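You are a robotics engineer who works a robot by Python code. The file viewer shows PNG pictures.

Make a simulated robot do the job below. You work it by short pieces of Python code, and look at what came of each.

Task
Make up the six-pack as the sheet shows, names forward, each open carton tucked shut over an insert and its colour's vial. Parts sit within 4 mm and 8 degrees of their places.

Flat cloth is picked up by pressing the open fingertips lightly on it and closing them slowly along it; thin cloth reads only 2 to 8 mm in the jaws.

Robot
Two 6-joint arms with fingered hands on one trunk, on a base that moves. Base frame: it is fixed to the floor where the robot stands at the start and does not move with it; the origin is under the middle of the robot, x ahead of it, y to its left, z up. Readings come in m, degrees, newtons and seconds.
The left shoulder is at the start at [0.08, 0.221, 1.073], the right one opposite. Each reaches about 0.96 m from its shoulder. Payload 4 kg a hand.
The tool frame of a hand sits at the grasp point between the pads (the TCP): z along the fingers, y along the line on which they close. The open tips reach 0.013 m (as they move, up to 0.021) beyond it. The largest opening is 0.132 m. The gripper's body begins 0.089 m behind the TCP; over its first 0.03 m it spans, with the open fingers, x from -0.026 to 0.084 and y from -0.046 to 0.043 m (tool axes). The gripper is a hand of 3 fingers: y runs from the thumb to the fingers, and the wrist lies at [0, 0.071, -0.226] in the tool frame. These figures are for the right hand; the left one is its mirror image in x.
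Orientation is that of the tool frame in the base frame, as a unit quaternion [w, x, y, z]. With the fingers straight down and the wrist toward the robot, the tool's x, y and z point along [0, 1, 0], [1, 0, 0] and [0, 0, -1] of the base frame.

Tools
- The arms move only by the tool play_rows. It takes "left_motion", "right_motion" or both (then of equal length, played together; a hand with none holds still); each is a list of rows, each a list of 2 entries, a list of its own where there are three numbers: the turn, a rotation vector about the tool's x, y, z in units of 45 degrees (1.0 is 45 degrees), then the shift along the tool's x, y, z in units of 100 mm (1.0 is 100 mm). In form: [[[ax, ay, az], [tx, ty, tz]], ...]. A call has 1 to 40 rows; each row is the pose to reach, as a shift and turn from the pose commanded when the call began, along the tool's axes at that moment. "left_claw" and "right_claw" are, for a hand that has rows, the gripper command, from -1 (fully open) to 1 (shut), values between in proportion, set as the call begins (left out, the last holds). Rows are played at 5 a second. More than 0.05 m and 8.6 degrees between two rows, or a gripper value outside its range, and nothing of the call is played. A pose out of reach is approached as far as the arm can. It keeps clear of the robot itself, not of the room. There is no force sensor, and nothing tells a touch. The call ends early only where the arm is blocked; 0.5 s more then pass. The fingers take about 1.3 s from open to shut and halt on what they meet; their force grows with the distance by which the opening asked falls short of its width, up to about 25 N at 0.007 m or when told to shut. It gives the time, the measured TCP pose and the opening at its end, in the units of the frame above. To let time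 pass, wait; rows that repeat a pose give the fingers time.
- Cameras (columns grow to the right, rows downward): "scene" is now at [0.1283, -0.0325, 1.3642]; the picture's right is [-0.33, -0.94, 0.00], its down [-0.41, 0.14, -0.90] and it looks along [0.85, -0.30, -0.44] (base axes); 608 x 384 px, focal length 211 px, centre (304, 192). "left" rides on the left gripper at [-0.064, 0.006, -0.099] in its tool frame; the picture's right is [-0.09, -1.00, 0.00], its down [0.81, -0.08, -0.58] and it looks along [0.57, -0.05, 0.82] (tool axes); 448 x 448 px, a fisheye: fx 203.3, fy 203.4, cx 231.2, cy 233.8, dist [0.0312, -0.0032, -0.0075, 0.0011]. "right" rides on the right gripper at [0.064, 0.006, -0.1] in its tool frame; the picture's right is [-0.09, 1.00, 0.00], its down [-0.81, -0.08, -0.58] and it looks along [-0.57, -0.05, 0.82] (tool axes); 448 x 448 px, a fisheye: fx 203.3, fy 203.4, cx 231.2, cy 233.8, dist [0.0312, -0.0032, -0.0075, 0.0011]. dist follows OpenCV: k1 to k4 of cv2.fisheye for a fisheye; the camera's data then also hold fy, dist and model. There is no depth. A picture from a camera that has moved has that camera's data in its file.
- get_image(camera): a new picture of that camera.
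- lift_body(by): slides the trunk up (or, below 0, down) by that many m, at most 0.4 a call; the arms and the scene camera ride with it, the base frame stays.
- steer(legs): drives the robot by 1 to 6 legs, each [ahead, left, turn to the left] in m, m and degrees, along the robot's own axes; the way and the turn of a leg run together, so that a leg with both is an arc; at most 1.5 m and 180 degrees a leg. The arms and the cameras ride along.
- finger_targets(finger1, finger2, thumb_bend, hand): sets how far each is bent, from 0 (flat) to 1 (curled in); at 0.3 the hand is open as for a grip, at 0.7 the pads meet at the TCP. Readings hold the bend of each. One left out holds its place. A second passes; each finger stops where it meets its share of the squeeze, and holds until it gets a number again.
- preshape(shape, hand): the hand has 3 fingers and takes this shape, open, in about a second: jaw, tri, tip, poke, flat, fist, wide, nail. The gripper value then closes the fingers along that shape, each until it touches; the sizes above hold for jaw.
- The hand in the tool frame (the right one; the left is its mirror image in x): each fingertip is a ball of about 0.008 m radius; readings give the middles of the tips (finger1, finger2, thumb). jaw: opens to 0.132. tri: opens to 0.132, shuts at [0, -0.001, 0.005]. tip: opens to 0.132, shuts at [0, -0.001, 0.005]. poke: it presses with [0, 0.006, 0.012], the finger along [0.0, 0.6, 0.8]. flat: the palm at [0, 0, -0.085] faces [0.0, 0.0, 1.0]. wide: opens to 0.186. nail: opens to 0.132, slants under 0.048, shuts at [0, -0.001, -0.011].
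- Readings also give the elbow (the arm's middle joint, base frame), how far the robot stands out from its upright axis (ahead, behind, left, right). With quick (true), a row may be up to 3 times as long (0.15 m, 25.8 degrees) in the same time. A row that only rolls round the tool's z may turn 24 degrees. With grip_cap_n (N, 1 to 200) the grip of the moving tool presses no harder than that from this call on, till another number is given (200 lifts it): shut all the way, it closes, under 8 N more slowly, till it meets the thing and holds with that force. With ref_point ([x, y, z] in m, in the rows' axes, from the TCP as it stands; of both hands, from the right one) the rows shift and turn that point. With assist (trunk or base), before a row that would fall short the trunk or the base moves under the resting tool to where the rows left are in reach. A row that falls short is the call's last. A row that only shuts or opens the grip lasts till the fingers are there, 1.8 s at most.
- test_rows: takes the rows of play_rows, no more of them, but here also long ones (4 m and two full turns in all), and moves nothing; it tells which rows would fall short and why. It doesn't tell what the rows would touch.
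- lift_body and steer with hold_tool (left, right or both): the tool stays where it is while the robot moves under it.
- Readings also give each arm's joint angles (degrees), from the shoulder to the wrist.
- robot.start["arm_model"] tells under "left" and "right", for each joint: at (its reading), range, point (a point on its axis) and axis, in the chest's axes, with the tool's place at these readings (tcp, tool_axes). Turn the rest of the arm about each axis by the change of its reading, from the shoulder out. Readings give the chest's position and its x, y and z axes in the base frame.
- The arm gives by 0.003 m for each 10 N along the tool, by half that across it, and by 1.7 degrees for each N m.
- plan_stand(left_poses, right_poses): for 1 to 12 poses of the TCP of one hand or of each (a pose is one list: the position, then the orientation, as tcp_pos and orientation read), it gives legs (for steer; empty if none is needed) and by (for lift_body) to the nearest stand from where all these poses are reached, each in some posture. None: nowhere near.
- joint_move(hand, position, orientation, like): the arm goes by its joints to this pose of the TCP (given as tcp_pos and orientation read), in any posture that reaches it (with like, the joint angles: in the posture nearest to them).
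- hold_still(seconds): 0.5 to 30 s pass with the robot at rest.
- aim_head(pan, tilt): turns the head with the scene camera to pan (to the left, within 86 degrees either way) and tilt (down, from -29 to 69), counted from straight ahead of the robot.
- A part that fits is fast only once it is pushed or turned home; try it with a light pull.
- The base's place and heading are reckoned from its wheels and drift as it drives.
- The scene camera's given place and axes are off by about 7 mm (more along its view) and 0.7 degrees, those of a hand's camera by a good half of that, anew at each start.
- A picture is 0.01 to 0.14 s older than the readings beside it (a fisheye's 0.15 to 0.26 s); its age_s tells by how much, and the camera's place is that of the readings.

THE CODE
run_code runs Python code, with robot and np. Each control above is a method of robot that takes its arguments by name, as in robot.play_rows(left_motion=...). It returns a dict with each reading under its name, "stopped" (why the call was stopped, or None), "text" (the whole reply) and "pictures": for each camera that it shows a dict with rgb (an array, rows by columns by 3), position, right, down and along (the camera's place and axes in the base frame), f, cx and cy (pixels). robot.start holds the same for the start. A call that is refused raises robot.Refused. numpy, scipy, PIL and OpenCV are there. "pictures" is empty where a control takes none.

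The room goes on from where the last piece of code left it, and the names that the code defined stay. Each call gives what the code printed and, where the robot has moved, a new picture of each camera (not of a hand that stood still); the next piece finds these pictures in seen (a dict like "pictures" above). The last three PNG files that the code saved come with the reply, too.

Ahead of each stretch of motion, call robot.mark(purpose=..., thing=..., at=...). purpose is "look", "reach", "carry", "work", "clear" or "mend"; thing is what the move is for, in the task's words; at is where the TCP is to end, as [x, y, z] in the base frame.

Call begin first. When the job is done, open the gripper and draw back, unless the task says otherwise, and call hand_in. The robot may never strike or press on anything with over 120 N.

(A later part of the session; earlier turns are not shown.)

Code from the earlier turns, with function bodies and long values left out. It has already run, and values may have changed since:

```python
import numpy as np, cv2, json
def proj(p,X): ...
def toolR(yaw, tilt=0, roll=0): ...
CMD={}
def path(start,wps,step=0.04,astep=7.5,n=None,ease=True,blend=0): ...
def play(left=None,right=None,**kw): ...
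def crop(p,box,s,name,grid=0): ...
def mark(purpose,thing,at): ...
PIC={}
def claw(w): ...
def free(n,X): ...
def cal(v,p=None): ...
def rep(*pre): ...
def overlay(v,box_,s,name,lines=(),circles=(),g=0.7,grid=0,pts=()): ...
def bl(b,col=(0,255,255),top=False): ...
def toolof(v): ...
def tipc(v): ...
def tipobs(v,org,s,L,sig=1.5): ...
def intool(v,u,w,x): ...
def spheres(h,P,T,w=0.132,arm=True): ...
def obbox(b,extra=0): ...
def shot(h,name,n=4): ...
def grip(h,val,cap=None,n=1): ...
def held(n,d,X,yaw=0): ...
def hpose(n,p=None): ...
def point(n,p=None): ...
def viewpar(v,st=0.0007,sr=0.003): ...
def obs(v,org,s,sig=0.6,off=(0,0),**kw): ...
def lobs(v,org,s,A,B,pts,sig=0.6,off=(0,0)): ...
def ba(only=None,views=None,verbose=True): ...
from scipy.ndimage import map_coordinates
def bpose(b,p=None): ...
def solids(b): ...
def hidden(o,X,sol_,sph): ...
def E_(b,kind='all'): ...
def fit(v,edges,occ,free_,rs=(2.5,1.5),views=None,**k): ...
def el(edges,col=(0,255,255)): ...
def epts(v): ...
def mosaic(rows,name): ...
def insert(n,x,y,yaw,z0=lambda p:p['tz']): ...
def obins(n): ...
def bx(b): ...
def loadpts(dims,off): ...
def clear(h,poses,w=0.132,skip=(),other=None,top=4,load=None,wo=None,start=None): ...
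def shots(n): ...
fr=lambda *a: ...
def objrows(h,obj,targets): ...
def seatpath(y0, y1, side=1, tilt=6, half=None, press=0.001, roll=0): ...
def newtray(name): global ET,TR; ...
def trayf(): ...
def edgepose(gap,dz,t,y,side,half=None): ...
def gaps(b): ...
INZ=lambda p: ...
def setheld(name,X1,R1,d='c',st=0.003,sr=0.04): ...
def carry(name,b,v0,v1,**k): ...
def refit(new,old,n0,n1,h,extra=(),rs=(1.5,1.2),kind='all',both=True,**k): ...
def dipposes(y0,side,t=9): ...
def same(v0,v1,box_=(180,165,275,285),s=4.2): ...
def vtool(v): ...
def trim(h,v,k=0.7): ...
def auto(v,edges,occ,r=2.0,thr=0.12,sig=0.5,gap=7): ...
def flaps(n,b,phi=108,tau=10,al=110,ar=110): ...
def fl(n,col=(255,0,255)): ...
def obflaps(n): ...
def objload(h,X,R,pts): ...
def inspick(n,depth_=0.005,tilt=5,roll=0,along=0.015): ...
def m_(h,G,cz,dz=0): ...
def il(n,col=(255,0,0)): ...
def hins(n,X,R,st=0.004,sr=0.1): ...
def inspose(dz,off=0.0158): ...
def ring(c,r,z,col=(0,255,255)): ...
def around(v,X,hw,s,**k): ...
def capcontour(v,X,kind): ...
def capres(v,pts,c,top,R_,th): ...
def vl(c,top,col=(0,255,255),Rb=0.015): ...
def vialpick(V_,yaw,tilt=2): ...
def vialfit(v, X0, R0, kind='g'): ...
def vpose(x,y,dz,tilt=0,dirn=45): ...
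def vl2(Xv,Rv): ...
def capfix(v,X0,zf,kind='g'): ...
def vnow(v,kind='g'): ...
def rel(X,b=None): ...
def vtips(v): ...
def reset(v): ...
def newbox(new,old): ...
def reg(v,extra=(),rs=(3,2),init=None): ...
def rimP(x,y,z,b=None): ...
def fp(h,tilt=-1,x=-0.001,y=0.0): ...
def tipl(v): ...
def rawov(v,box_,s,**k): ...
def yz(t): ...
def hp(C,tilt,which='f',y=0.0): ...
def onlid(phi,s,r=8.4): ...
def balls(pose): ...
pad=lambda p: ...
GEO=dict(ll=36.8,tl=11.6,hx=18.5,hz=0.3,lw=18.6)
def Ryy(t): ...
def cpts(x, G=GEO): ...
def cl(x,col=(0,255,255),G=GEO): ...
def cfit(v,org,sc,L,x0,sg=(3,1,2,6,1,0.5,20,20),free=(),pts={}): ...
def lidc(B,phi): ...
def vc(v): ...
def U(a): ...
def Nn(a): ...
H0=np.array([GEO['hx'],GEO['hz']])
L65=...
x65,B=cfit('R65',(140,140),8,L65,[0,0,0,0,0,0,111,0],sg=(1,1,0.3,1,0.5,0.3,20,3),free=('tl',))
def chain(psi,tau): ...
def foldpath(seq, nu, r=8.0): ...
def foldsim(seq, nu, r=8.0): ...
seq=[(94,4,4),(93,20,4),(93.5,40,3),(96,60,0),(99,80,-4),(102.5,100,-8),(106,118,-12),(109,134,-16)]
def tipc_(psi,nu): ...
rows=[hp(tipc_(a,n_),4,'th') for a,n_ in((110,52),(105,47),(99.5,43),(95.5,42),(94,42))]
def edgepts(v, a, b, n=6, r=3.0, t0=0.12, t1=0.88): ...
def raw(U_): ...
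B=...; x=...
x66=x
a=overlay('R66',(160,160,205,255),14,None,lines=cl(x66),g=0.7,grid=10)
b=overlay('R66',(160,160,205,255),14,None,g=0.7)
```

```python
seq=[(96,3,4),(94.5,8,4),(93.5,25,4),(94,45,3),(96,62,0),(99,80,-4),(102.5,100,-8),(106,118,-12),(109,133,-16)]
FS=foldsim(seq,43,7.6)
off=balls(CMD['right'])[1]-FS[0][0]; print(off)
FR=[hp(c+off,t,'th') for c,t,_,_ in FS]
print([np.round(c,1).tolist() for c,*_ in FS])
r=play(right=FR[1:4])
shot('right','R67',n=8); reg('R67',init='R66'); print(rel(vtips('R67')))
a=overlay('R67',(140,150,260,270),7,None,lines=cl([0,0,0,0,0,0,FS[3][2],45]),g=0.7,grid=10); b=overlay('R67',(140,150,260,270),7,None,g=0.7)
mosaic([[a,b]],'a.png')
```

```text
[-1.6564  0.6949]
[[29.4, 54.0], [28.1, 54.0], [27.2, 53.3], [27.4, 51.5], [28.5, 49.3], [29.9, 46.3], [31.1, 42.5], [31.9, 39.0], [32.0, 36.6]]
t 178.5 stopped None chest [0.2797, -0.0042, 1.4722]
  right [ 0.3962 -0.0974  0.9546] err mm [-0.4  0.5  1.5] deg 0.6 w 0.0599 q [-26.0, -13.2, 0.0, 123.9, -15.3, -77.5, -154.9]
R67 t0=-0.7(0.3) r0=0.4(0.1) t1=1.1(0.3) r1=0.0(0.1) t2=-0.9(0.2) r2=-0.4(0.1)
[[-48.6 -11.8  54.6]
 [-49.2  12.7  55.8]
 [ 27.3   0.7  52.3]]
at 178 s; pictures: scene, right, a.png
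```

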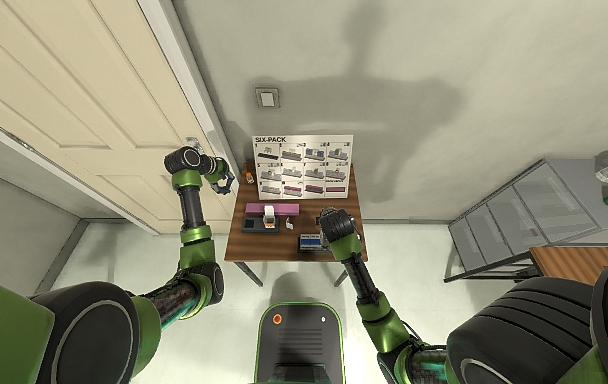

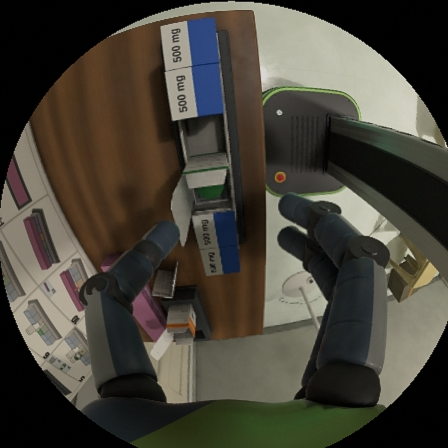

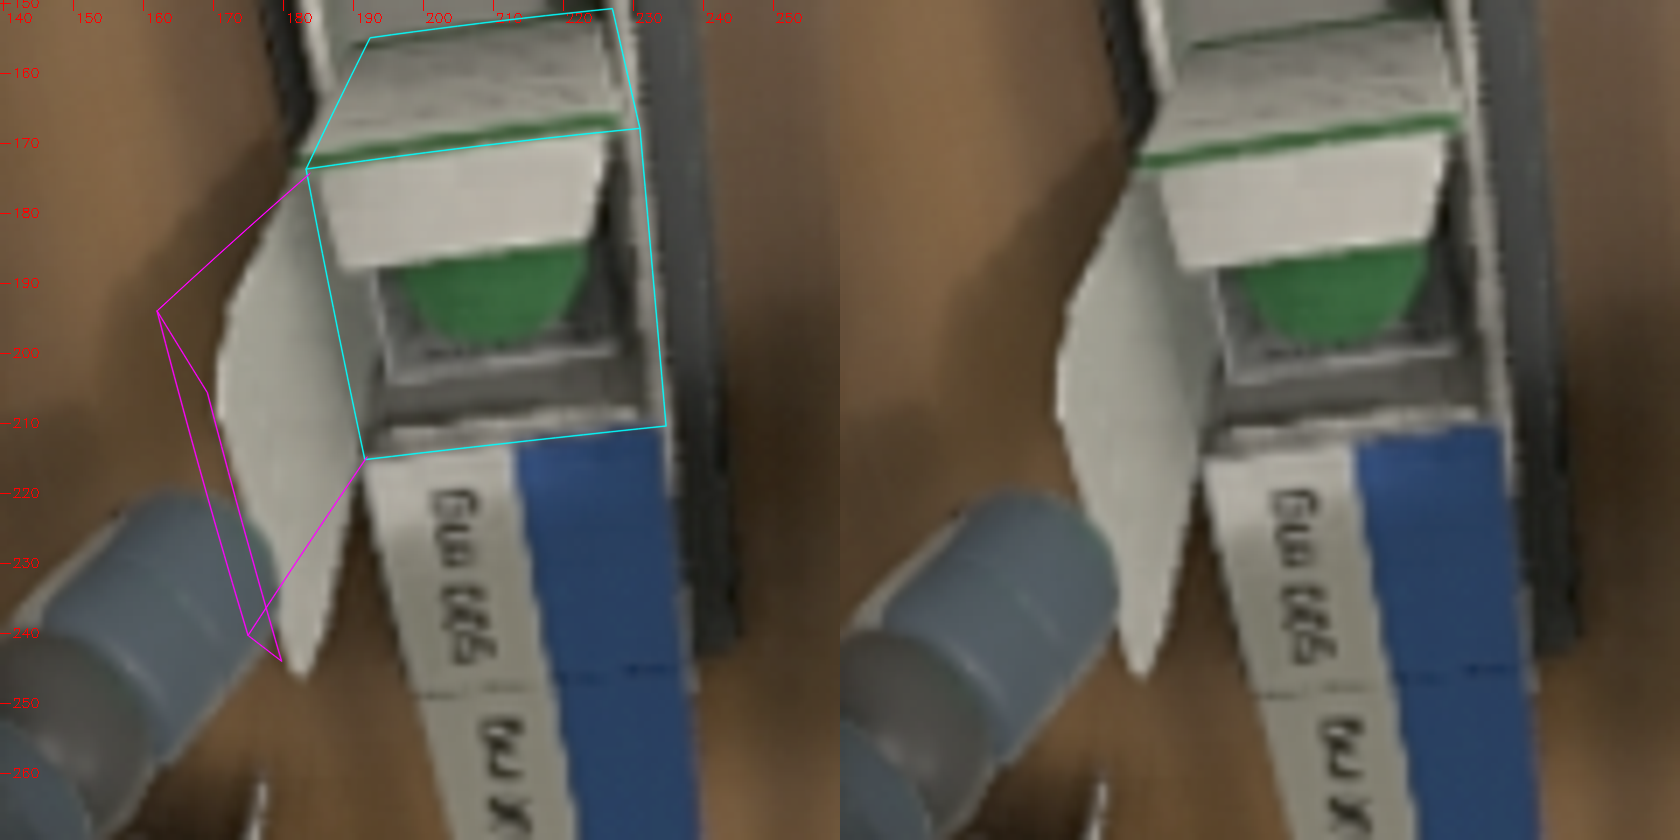

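```python
def pinchpose(phi,d,tilt):
    E=H0+GEO['ll']*U(phi); c=E+d*U(90+tilt); ey,ez=yz(tilt); p=c/1000-0.0048*ez-0.0005*ey
    return rimP(p[0],0,p[1]),toolR(180,tilt)
g=pinchpose(130,7,-15)
rows=path(CMD['right'],[g],step=0.014,astep=5)
clear('right',rows,w=0.04)
mark('work','tuck flap of the green carton',g[0])
r=play(right=rows,right_claw=claw(0.016),grip_cap_n=10)
shot('right','R68',n=6); reg('R68',init='R65'); print(PIC['R68']['tips'],rel(vtips('R68')),rel(vtool('R68')[0]),rel(g[0]))
a=overlay('R68',(170,150,310,290),6,None,lines=cl([0,0,0,0,0,0,114,0]),g=0.7,grid=10); b=overlay('R68',(170,150,310,290),6,None,g=0.7)
mosaic([[a,b]],'a.png')
```

```text
right rows 5 step 0.014 4.5 margin 17 dq 6 | s3c 20mm r4 f; s2 21mm r4 f; s1b 45mm r4 f; s5 49mm r4 f
t 180.0 stopped None chest [0.2796, -0.0042, 1.4722]
  right [ 0.4472 -0.098   0.9356] err mm [-1.2 -0.1  0.8] deg 0.5 w 0.0172 q [-27.4, -16.9, 0.0, 118.9, -27.6, -54.0, -145.9]
R68 t0=0.6(0.2) r0=0.2(0.1) t1=-0.8(0.3) r1=-0.1(0.1) t2=0.0(0.2) r2=-0.2(0.1)
[[ 0.0118  0.0144  0.0055]
 [-0.0118  0.0159  0.0047]
 [ 0.     -0.0163  0.0037]] [[ 26.4 -12.   30.6]
 [ 24.8  11.7  31. ]
 [ 55.7  -0.3  40.2]] [39.  -0.2 39.6] [39.6 -0.2 40. ]
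at 180 s; pictures: scene, right, a.png
```

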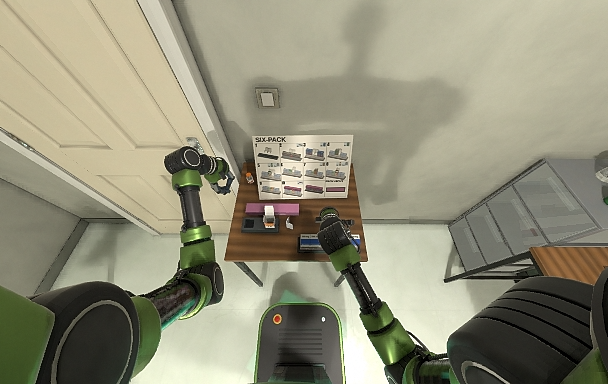

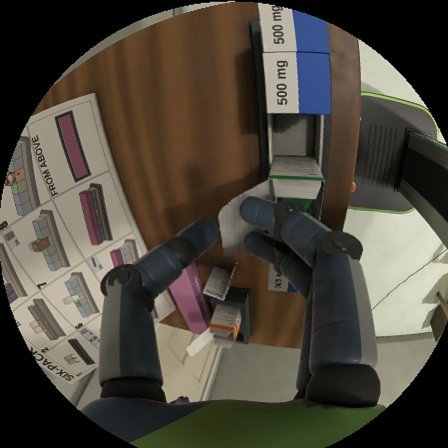

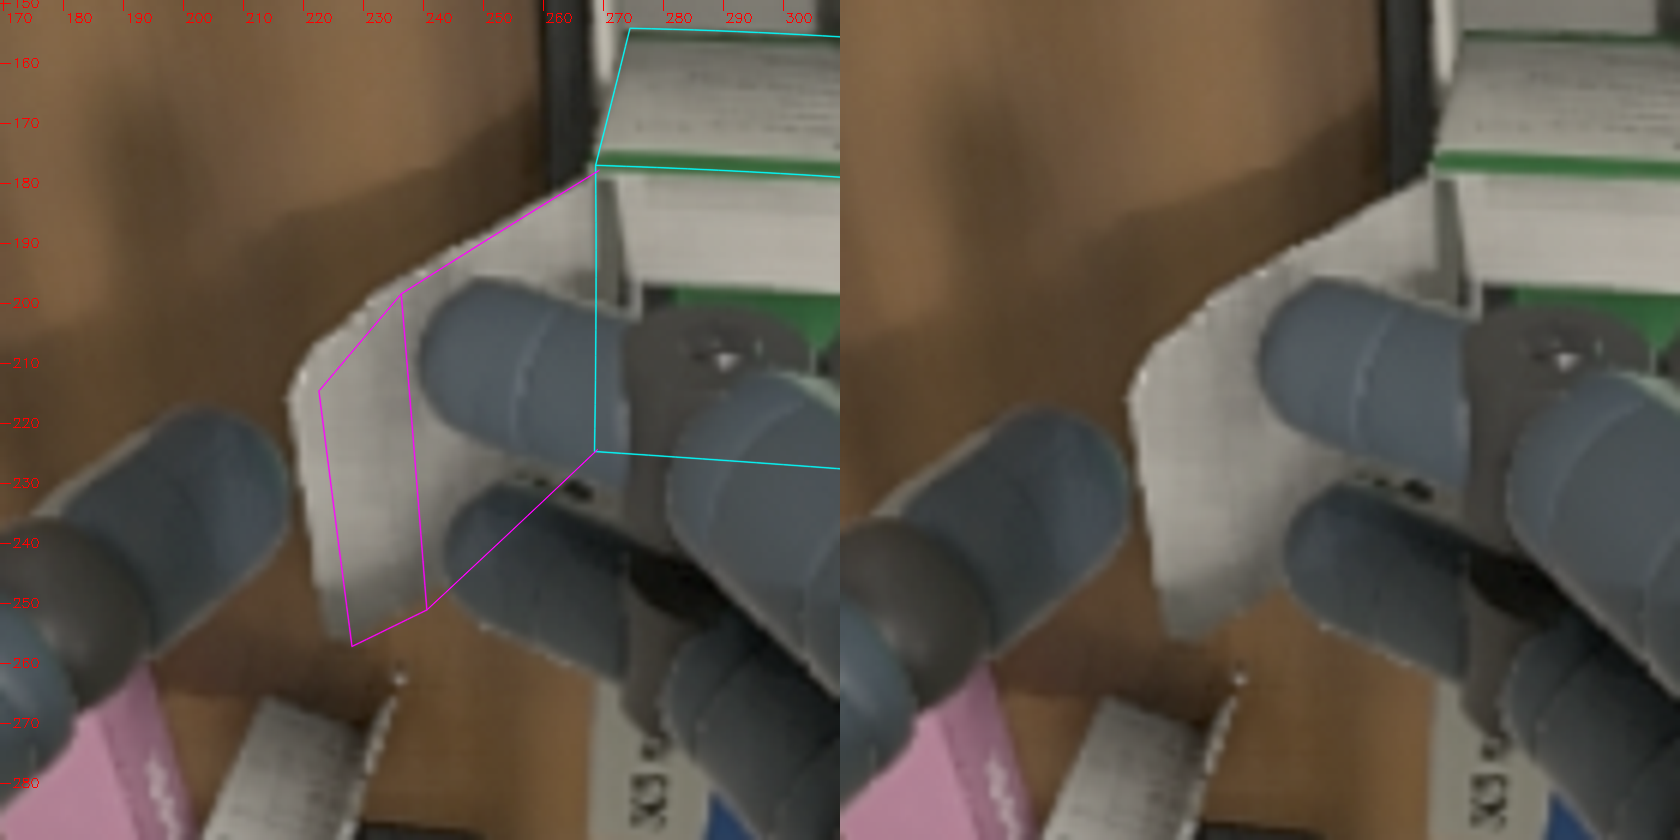

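```python
r=grip('right',1.0,cap=4)
shot('right','R69',n=6); reg('R69',init='R68'); print(PIC['R69']['tips'],rel(vtips('R69')))
a=overlay('R69',(190,150,330,290),6,None,lines=cl([0,0,0,0,0,0,130,55]),g=0.7,grid=10); b=overlay('R69',(190,150,330,290),6,None,g=0.7)
mosaic([[a,b]],'a.png')
```

```text
t 181.0 stopped None chest [0.2796, -0.0042, 1.4722]
  right [ 0.4472 -0.098   0.9358] err mm [-1.2 -0.1  1. ] deg 0.5 w 0.0 q [-27.4, -16.9, 0.0, 118.9, -27.6, -54.0, -145.9]
  tips [[0.0118, 0.0077, 0.0064], [-0.0119, 0.008, 0.0049], [-0.0001, -0.0088, 0.004]] [0.7, 0.7, 0.7]
R69 t0=-0.3(0.3) r0=0.2(0.1) t1=-1.0(0.3) r1=0.1(0.1) t2=0.9(0.2) r2=-0.0(0.1)
[[ 0.0118  0.0077  0.0064]
 [-0.0119  0.008   0.0049]
 [-0.0001 -0.0088  0.004 ]] [[ 33.8 -11.8  31. ]
 [ 33.2  11.9  32.4]
 [ 49.2  -0.   37.5]]
at 181 s; pictures: scene, right, a.png
```

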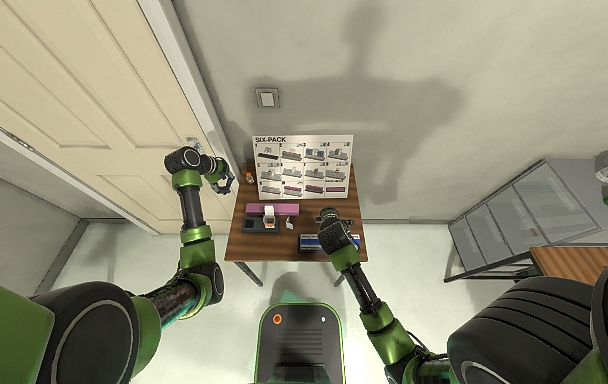

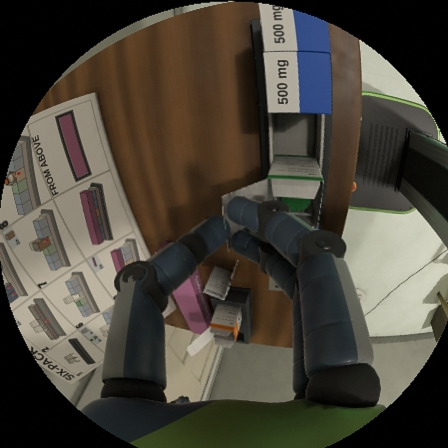

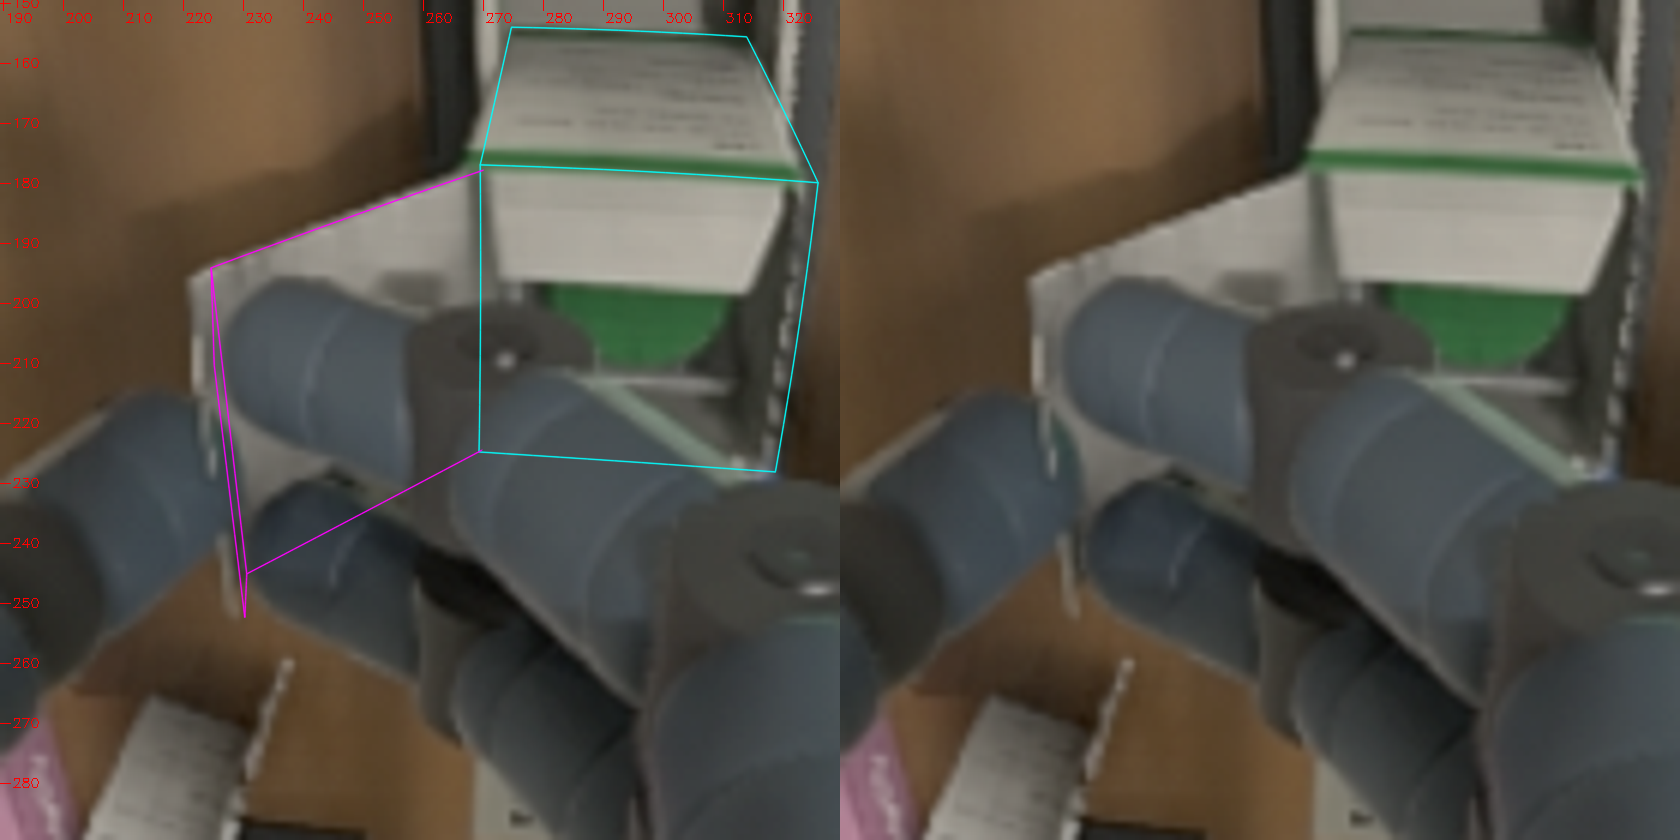

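```python
P,T=CMD['right']
g=hp([33.0,59.5],0,'th')
rows=[(P+[0,0,0.001],T)]+path((P+[0,0,0.001],T),[(rimP(0.030,0,0.053),toolR(180,-11)),(g[0]+[0.012,0,0.003],toolR(180,-3)),g],step=0.016,astep=5,blend=0.5)
for q in rows: print(balls(q),end='; ')
mark('reach','tuck flap of the green carton',g[0])
r=play(right=rows,right_claw=claw(0.06),grip_cap_n=200)
shot('right','R70',n=6); reg('R70',init='R66'); print(PIC['R70']['tips'],rel(vtips('R70')))
a=overlay('R70',(140,150,260,270),7,None,lines=cl([0,0,0,0,0,0,111,25]),g=0.7,grid=10); b=overlay('R70',(140,150,260,270),7,None,g=0.7)
mosaic([[a,b]],'a.png')
```

```text
[array([ 4.3, 25.9]), array([77.5, 46.9])]; [array([-1.4, 33.6]), array([72.6, 51.9])]; [array([-12.3,  44.8]), array([62.7, 58.2])]; [array([-24.8,  54.3]), array([51. , 62.3])]; [array([-37.8,  58.5]), array([38.4, 61.7])]; [array([-43.2,  58.1]), array([33. , 59.5])]; t 182.9 stopped None chest [0.2796, -0.0042, 1.4722]
  right [ 0.4042 -0.0959  0.9582] err mm [ 0.6  2.  -0.2] deg 0.3 w 0.0599 q [-26.4, -13.8, 0.0, 124.8, -17.1, -74.7, -154.3]
R70 t0=-2.3(0.3) r0=0.2(0.1) t1=-1.0(0.3) r1=-0.4(0.1) t2=0.2(0.2) r2=-0.4(0.1)
[[ 0.0124  0.0384  0.0069]
 [-0.012   0.0381  0.0048]
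 [-0.0002 -0.0396  0.0046]] [[-40.3 -11.9  56.2]
 [-39.9  12.5  58.3]
 [ 37.8   0.4  59.1]]
at 183 s; pictures: scene, right, a.png
```

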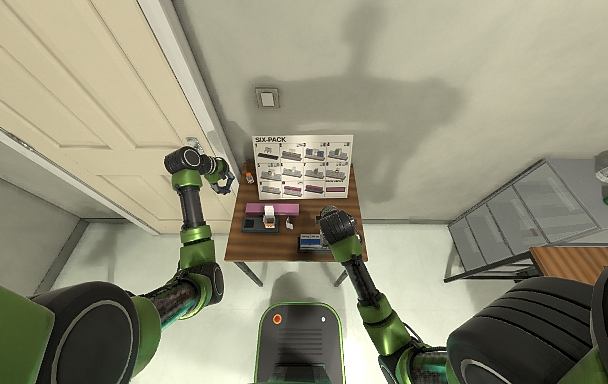

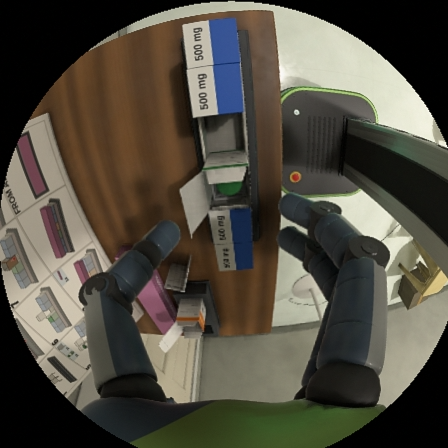

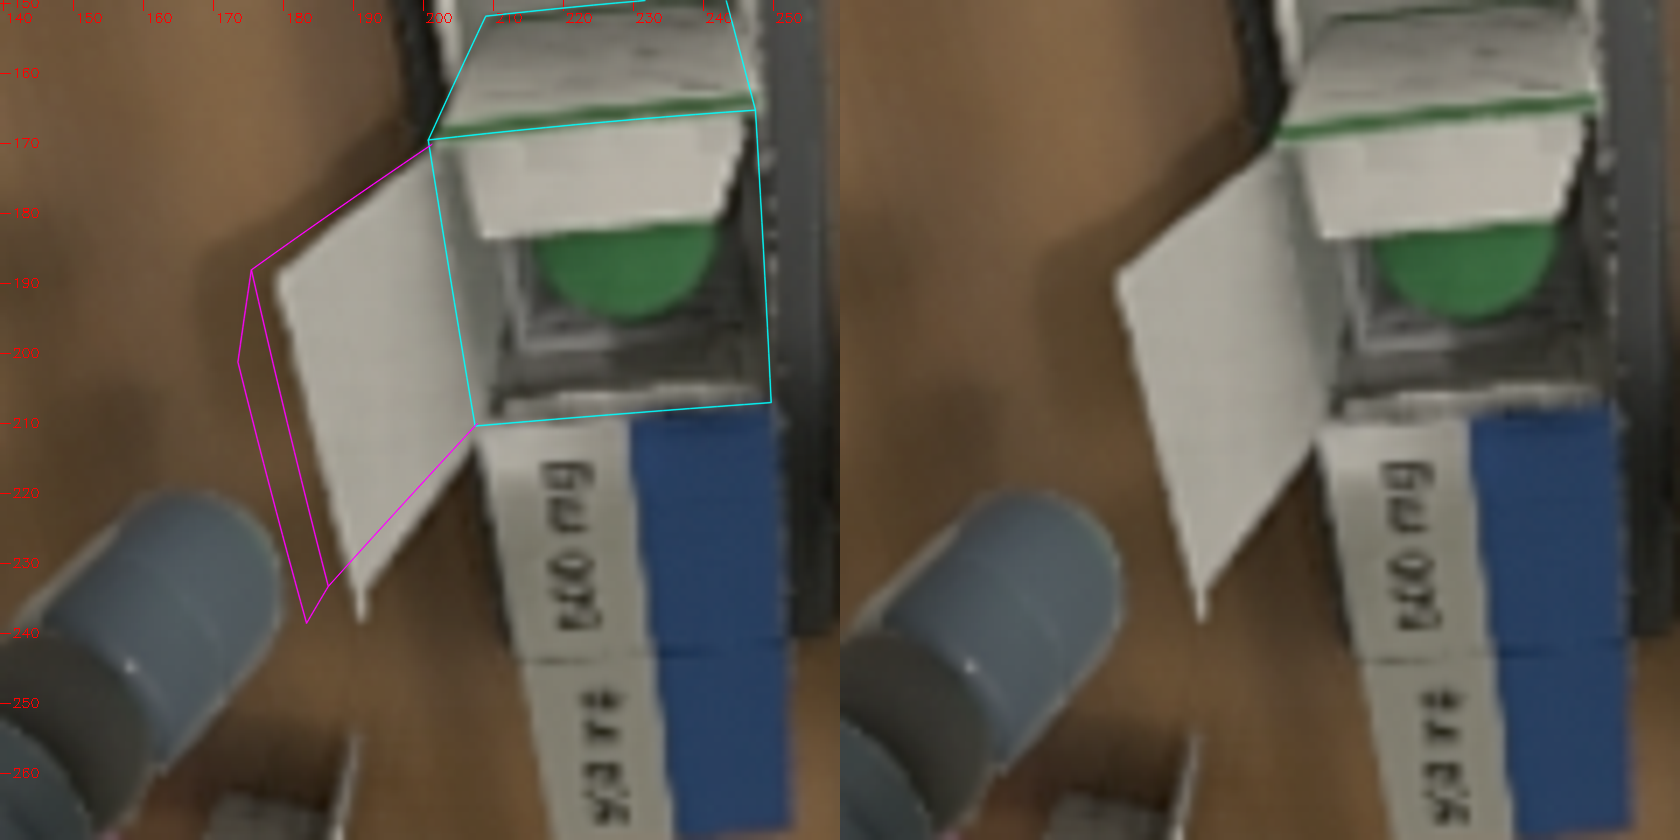

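```python
x0=[0,0,0,0,0,0,106.5,30]; P=cpts(x0)[0]; v='R70'
L={'hR-eR':raw(edgepts(v,P['hR'],P['eR'],t0=0.2,t1=0.9)),'hL-eL':raw(edgepts(v,P['hL'],P['eL'],t0=0.25,t1=0.9)),'tL-tR':raw(edgepts(v,P['tL'],P['tR'],n=6,t0=0.3,t1=0.95)),'FRT-BRT':raw(edgepts(v,P['FRT'],P['BRT'],r=1.6))}
x70,B=cfit(v,(0,0),1,L,x0,sg=(0.5,0.5,0.3,0.5,0.3,0.2,20,10),pts={'eR':(179.3,188.8)})
def state(x):
    E=H0+GEO['ll']*U(x[6]); Tp=E+GEO['tl']*U(x[6]-x[7]); d=Tp-H0; return E,Tp,np.degrees(np.arctan2(d[1],-d[0]))
E,Tp,psi=state(x70); print(E,Tp,psi)
TIP={'f':np.array([0.0390,0.0058]),'th':np.array([-0.0388,0.0046])}
seq=[(psi,x70[7],0),(psi+0.5,48,0),(psi+1.5,66,0),(psi+3,84,0),(psi+4.5,102,0),(psi+6,118,0),(psi+7,133,0)]
FS=foldsim(seq,8,7.5)
for o_,s_ in zip(FS,seq): print(np.round(s_),np.round(o_[0],1),round(o_[2]),round(o_[3],1))
print(balls(CMD['right']),balls(vtool('R70')))
overlay('R70',(160,150,260,250),10,'a.png',lines=cl(x70),g=0.7,grid=10)
```

```text
dx=-0.5(0.4) dy=0.4(0.2) dz=0.1(0.3) pitch=-0.1(0.5) yaw=0.4(0.3) roll=0.1(0.2) phi=106.6(1.0) tau=33.3(2.1) {}
balls in carton frame [[-39.7, -12.2, 56.1], [-39.3, 12.2, 58.2], [38.3, 0.0, 58.9]]
[29.0152 35.5657] [25.5162 47.2532] 98.49881392275458
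[98. 33.  0.] [27.6 54.4] 107 12.2
[99. 48.  0.] [27.8 52.8] 110 12.2
[100.  66.   0.] [28.1 50.1] 115 12.2
[101.  84.   0.] [28.6 46.7] 119 12.2
[103. 102.   0.] [28.8 42.8] 122 12.2
[104. 118.   0.] [28.9 39.5] 124 10.8
[105. 133.   0.] [28.6 37.1] 123 8.7
[array([-44.2,  57.8]), array([33.6, 59. ])] [array([-40.8,  57.3]), array([37. , 59.1])]
at 183 s; pictures: a.png
```

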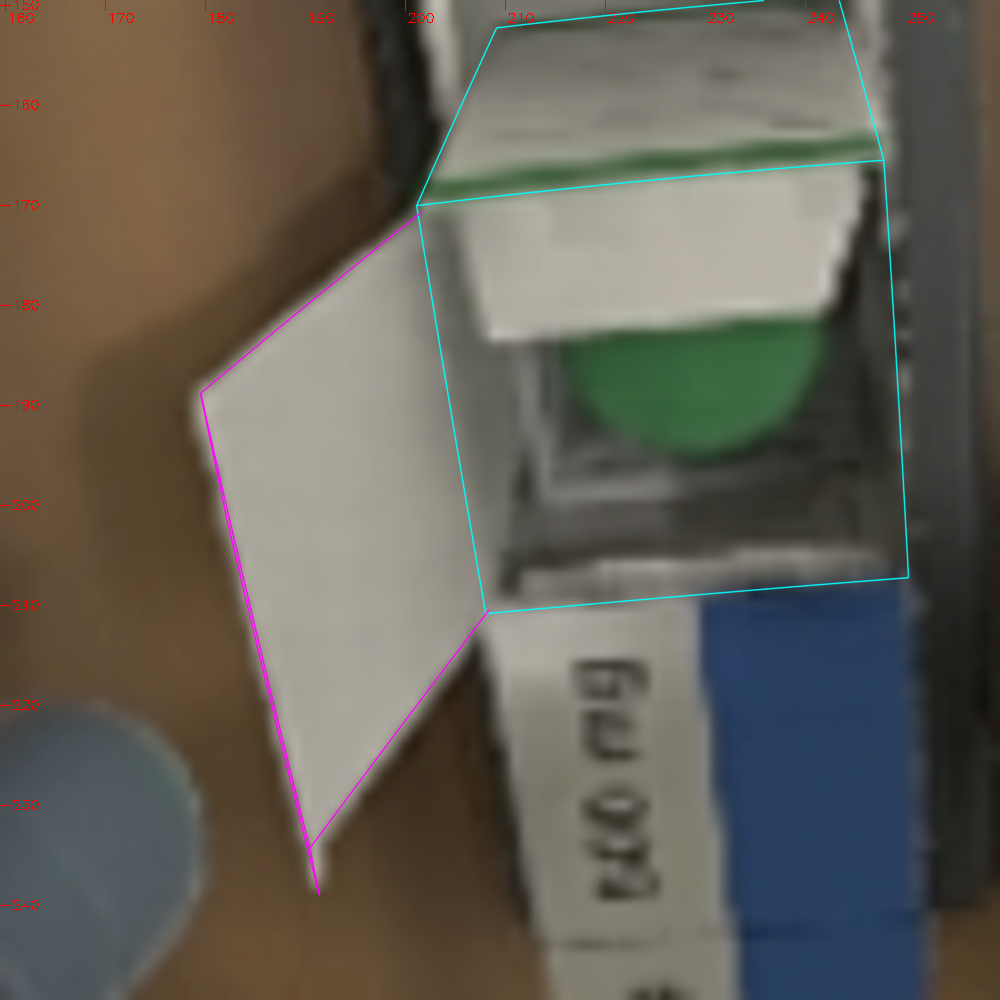

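```python
trim('right','R70',0.8)
seq[-1]=(psi+7,130,0); seq[-2]=(psi+6,120,0); FS=foldsim(seq,8,7.5)
rows=[hp([32,58.5],0,'th'),hp([28.3,57],0,'th')]+[hp(c,t,'th') for c,t,_,_ in FS]
mark('work','tuck flap of the green carton',rows[-1][0])
r=play(right=rows)
shot('right','R71',n=6); reg('R71',init='R65'); print(rel(vtips('R71')))
a=overlay('R71',(135,150,265,280),7,None,lines=cl([0,0,0,0,0,0,FS[-1][2],130]),g=0.7,grid=10); b=overlay('R71',(135,150,265,280),7,None,g=0.7)
mosaic([[a,b]],'a.png')
```

```text
trim right [ 3.3  0.3 -0.2] [ 0.11 -0.46  0.08]
t 185.2 stopped None chest [0.2799, -0.0041, 1.4723]
  right [ 0.4    -0.0968  0.9385] err mm [1.2 1.1 1.7] deg 0.2 w 0.0626 q [-27.0, -15.5, 0.0, 122.8, -17.8, -71.2, -152.6]
R71 t0=-2.7(0.2) r0=0.1(0.1) t1=0.5(0.3) r1=0.4(0.1) t2=-0.7(0.2) r2=0.2(0.1)
[[-47.1 -11.6  37.2]
 [-46.7  12.8  39.4]
 [ 32.9   0.5  39.8]]
at 185 s; pictures: scene, right, a.png
```

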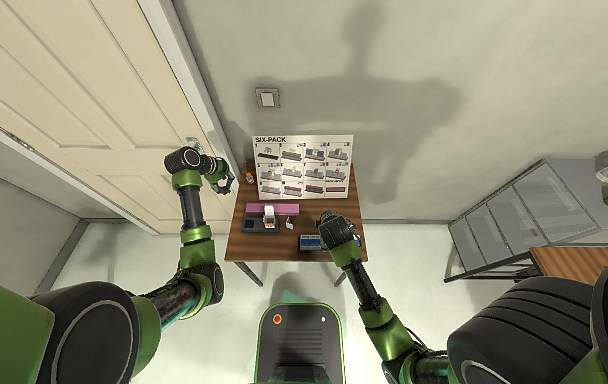

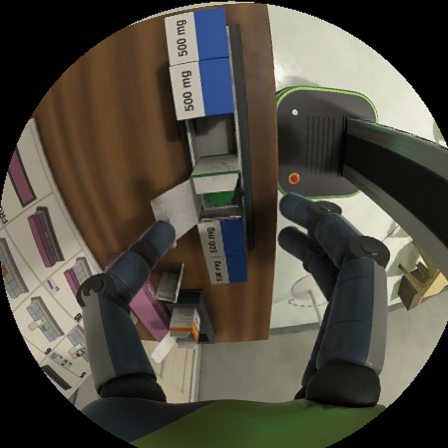

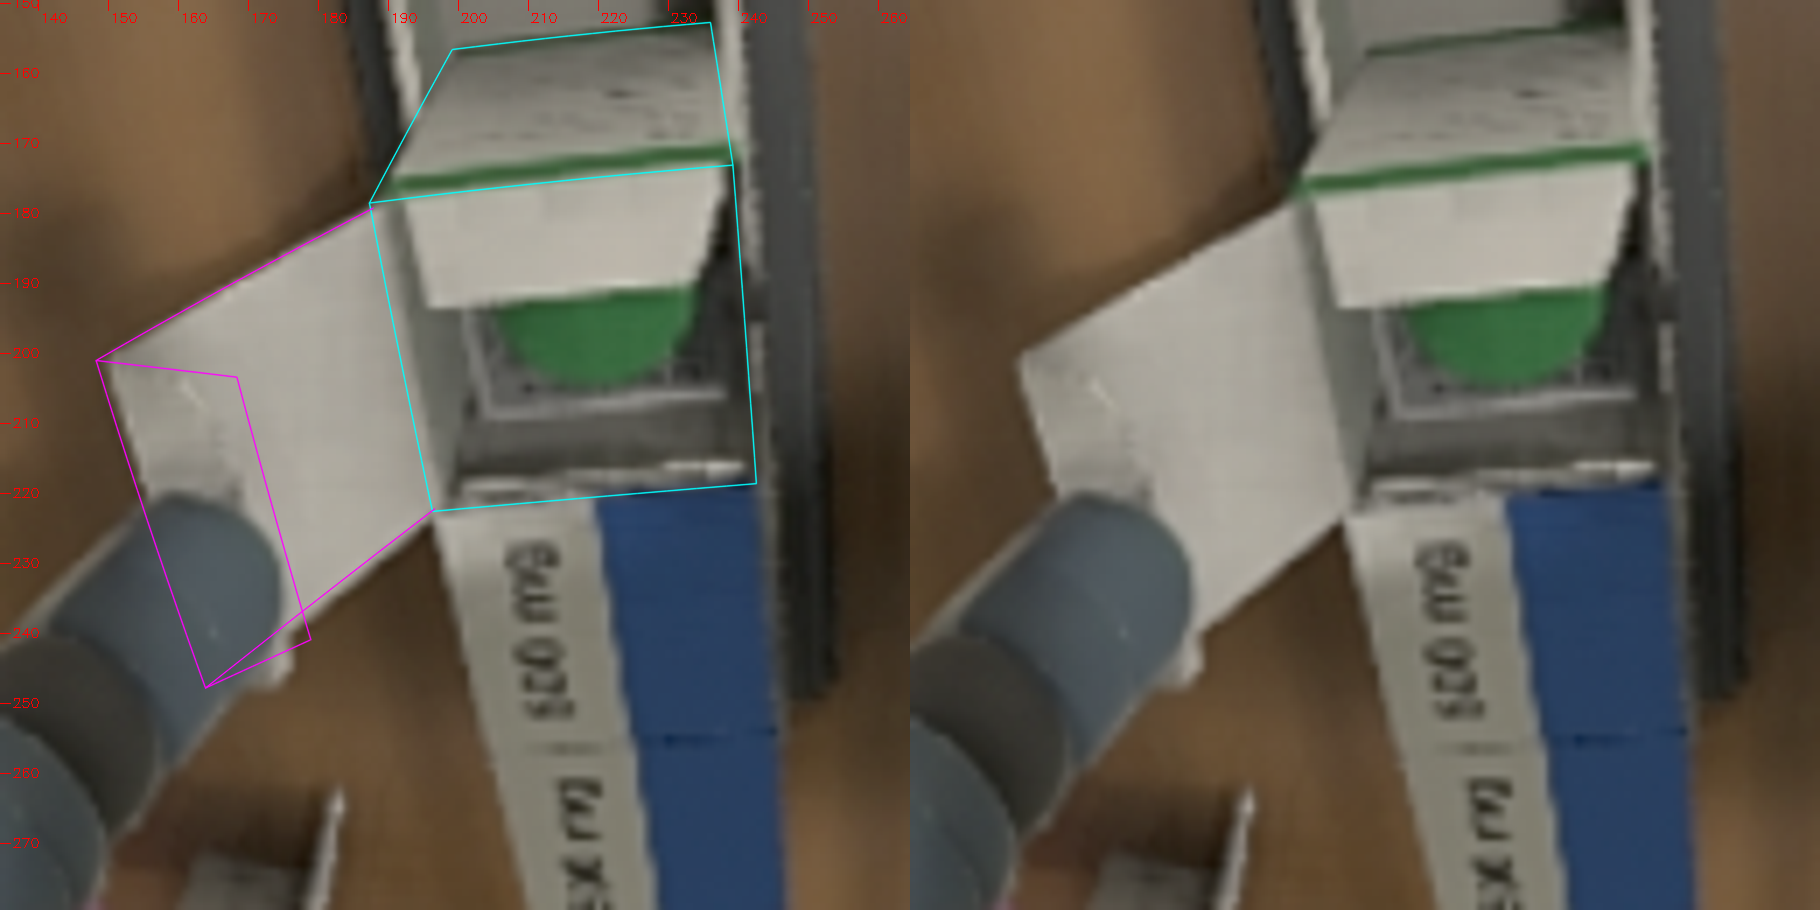

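```python
im=PIC['R71']['rgb'][190:256,142:186].astype(float); lo,hi=120,200
a=np.clip((im-lo)/(hi-lo),0,1)*255; A_=PIC['R71']['rgb'].copy(); A_[190:256,142:186]=a.astype(np.uint8)
x0=[-0.7,0,0,0,0,0,122,112]; P=cpts(x0)[0]; v='R71'
L={'hR-eR':raw(edgepts(v,P['hR'],P['eR'],t0=0.2,t1=0.9)),'hL-eL':raw(edgepts(v,P['hL'],P['eL'],n=4,t0=0.15,t1=0.5)),'eR-eL':raw(edgepts(v,P['eR'],P['eL'],n=3,t0=0.08,t1=0.35)),'FRT-BRT':raw(edgepts(v,P['FRT'],P['BRT'],r=1.6)),
'tL-tR':[(176.9,244.5),(176.4,242.3),(169.8,219.5)]}
x71,B=cfit(v,(0,0),1,L,x0,sg=(1,0.5,0.3,1,0.3,0.2,20,20)); print(PIC['R71']['tips'])
mosaic([[crop(A_,(142,190,186,256),14,None,grid=5),overlay('R71',(142,190,186,256),14,None,lines=cl(x71)+cl(np.r_[x71[:7],130],(255,0,0))[-3:],g=1)]],'a.png')
```

```text
dx=-0.7(0.5) dy=-0.1(0.2) dz=0.0(0.3) pitch=-0.3(0.9) yaw=0.1(0.3) roll=0.0(0.2) phi=122.8(1.6) tau=99.7(2.5) {}
balls in carton frame [[-46.2, -11.8, 37.4], [-45.8, 12.6, 39.6], [33.8, 0.8, 39.5]]
[[ 0.0124  0.0384  0.0069]
 [-0.012   0.0381  0.0048]
 [-0.0002 -0.0415  0.004 ]]
at 185 s; pictures: a.png
```

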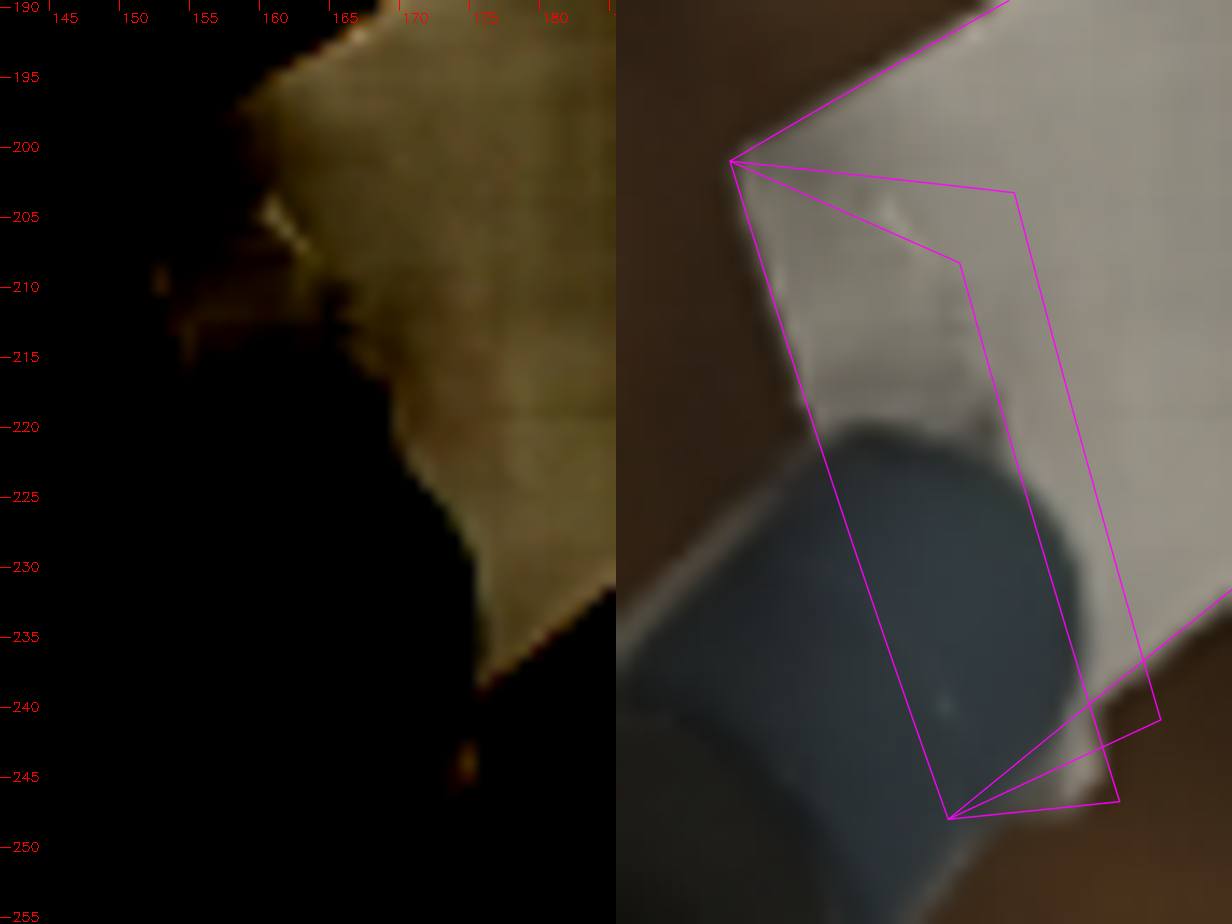

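```python
c0=balls(CMD['right'])[1]
rows=[hp(c0+d,t,'th') for d,t in(([-0.9,-1.6],-4),([-1.7,-3.0],-8),([-2.2,-3.8],-10))]
r=play(right=rows)
shot('right','R72',n=6); reg('R72',init='R65'); print(PIC['R72']['tips'],rel(vtips('R72')))
x0=[-0.7,0,0,0,0,0,122,125]
a=overlay('R72',(135,150,285,280),6,None,lines=cl(x0),g=0.8,grid=10); b=overlay('R72',(135,150,285,280),6,None,g=1)
mosaic([[a,b]],'a.png')
crop(PIC['R72'],(142,190,192,256),16,'b.png',grid=5)
```

```text
t 186.4 stopped None chest [0.2796, -0.0042, 1.4723]
  right [ 0.3959 -0.0956  0.9305] err mm [-0.4  2.3  4.3] deg 0.5 w 0.061 q [-31.7, -21.9, 0.0, 123.4, -28.1, -58.7, -142.8]
R72 t0=-2.7(0.2) r0=0.0(0.1) t1=-0.0(0.3) r1=0.5(0.1) t2=0.5(0.2) r2=0.3(0.1)
[[ 0.0124  0.0384  0.0069]
 [-0.012   0.0381  0.0048]
 [ 0.0003 -0.0422  0.0046]] [[-46.4 -11.1  21.5]
 [-46.4  13.3  23.7]
 [ 32.6   0.6  37.8]]
at 186 s; pictures: scene, right, a.png, b.png
```

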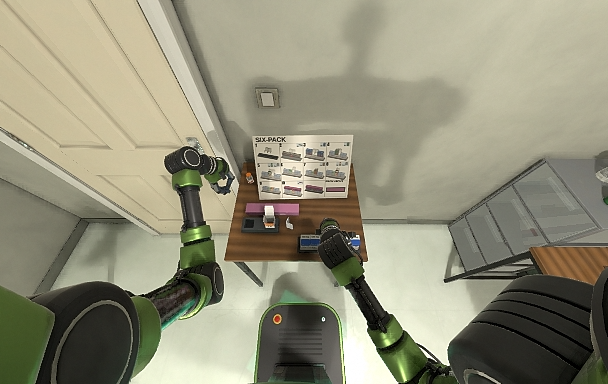

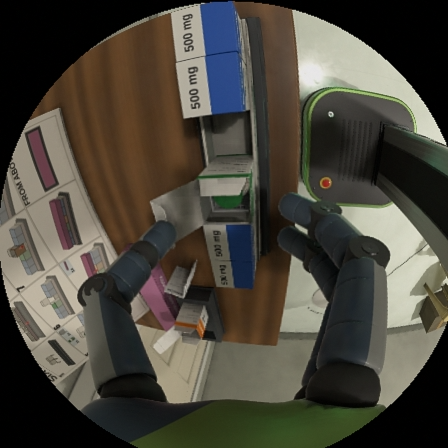

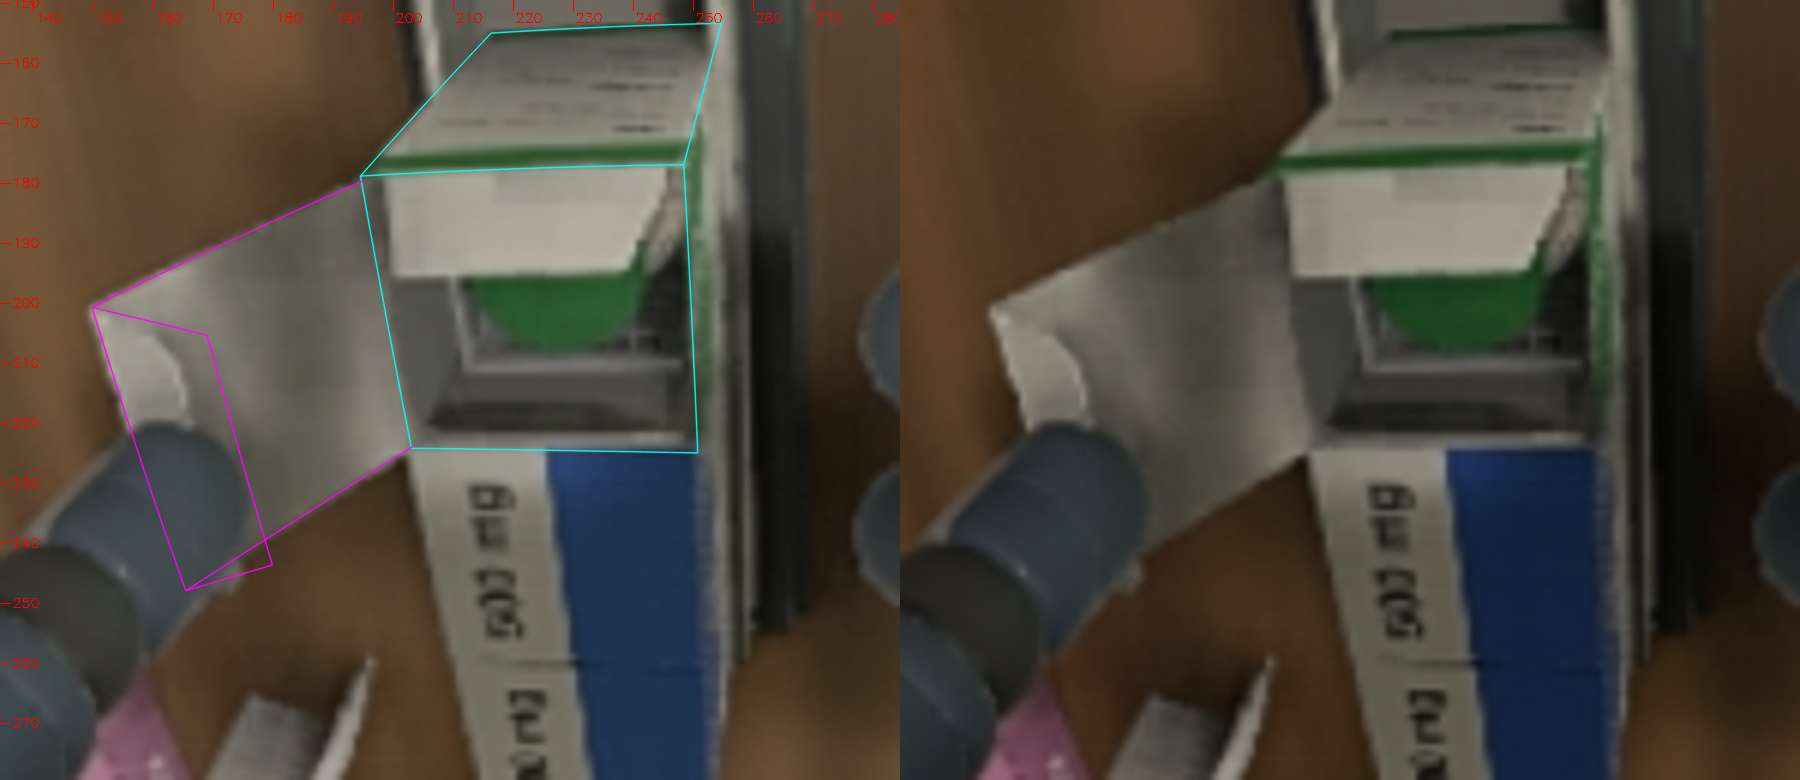

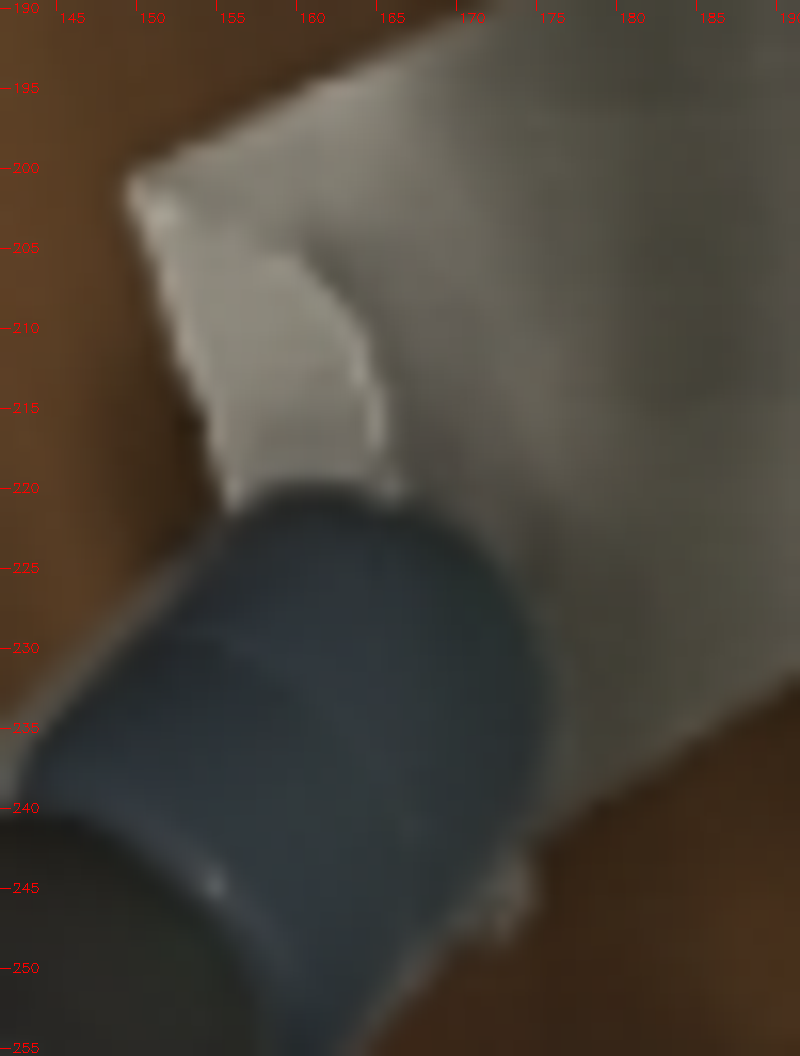

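```python
c0=balls(CMD['right'])[1]; print(c0)
rows=[hp(c0+d,t,'th') for d,t in(([1.5,5],-11),([3,11],-13),([7,16],-15),([12,17],-17))]
r=play(right=rows)
shot('right','R73',n=8); reg('R73',init='R65'); print(PIC['R73']['tips'],rel(vtips('R73')))
x0=[0,0,0,0,0,0,107,75]
a=overlay('R73',(145,150,295,280),6,None,lines=cl(x0),g=0.8,grid=10); b=overlay('R73',(145,150,295,280),6,None,g=1)
mosaic([[a,b]],'a.png')
```

```text
[26.5 33.6]
t 187.8 stopped None chest [0.2792, -0.0055, 1.4716]
  right [ 0.4045 -0.0972  0.9387] err mm [-4.4  0.7  0.3] deg 0.5 w 0.0583 q [-33.4, -23.7, 0.0, 123.9, -34.7, -53.8, -137.9]
R73 t0=-2.1(0.2) r0=0.1(0.1) t1=-1.4(0.3) r1=0.3(0.1) t2=0.2(0.2) r2=0.2(0.1)
[[ 0.0124  0.0384  0.0069]
 [-0.012   0.0381  0.0048]
 [-0.001  -0.0378  0.0029]] [[-37.3 -12.3  26.2]
 [-37.5  12.1  28.3]
 [ 34.7   1.   51.5]]
at 188 s; pictures: scene, right, a.png
```

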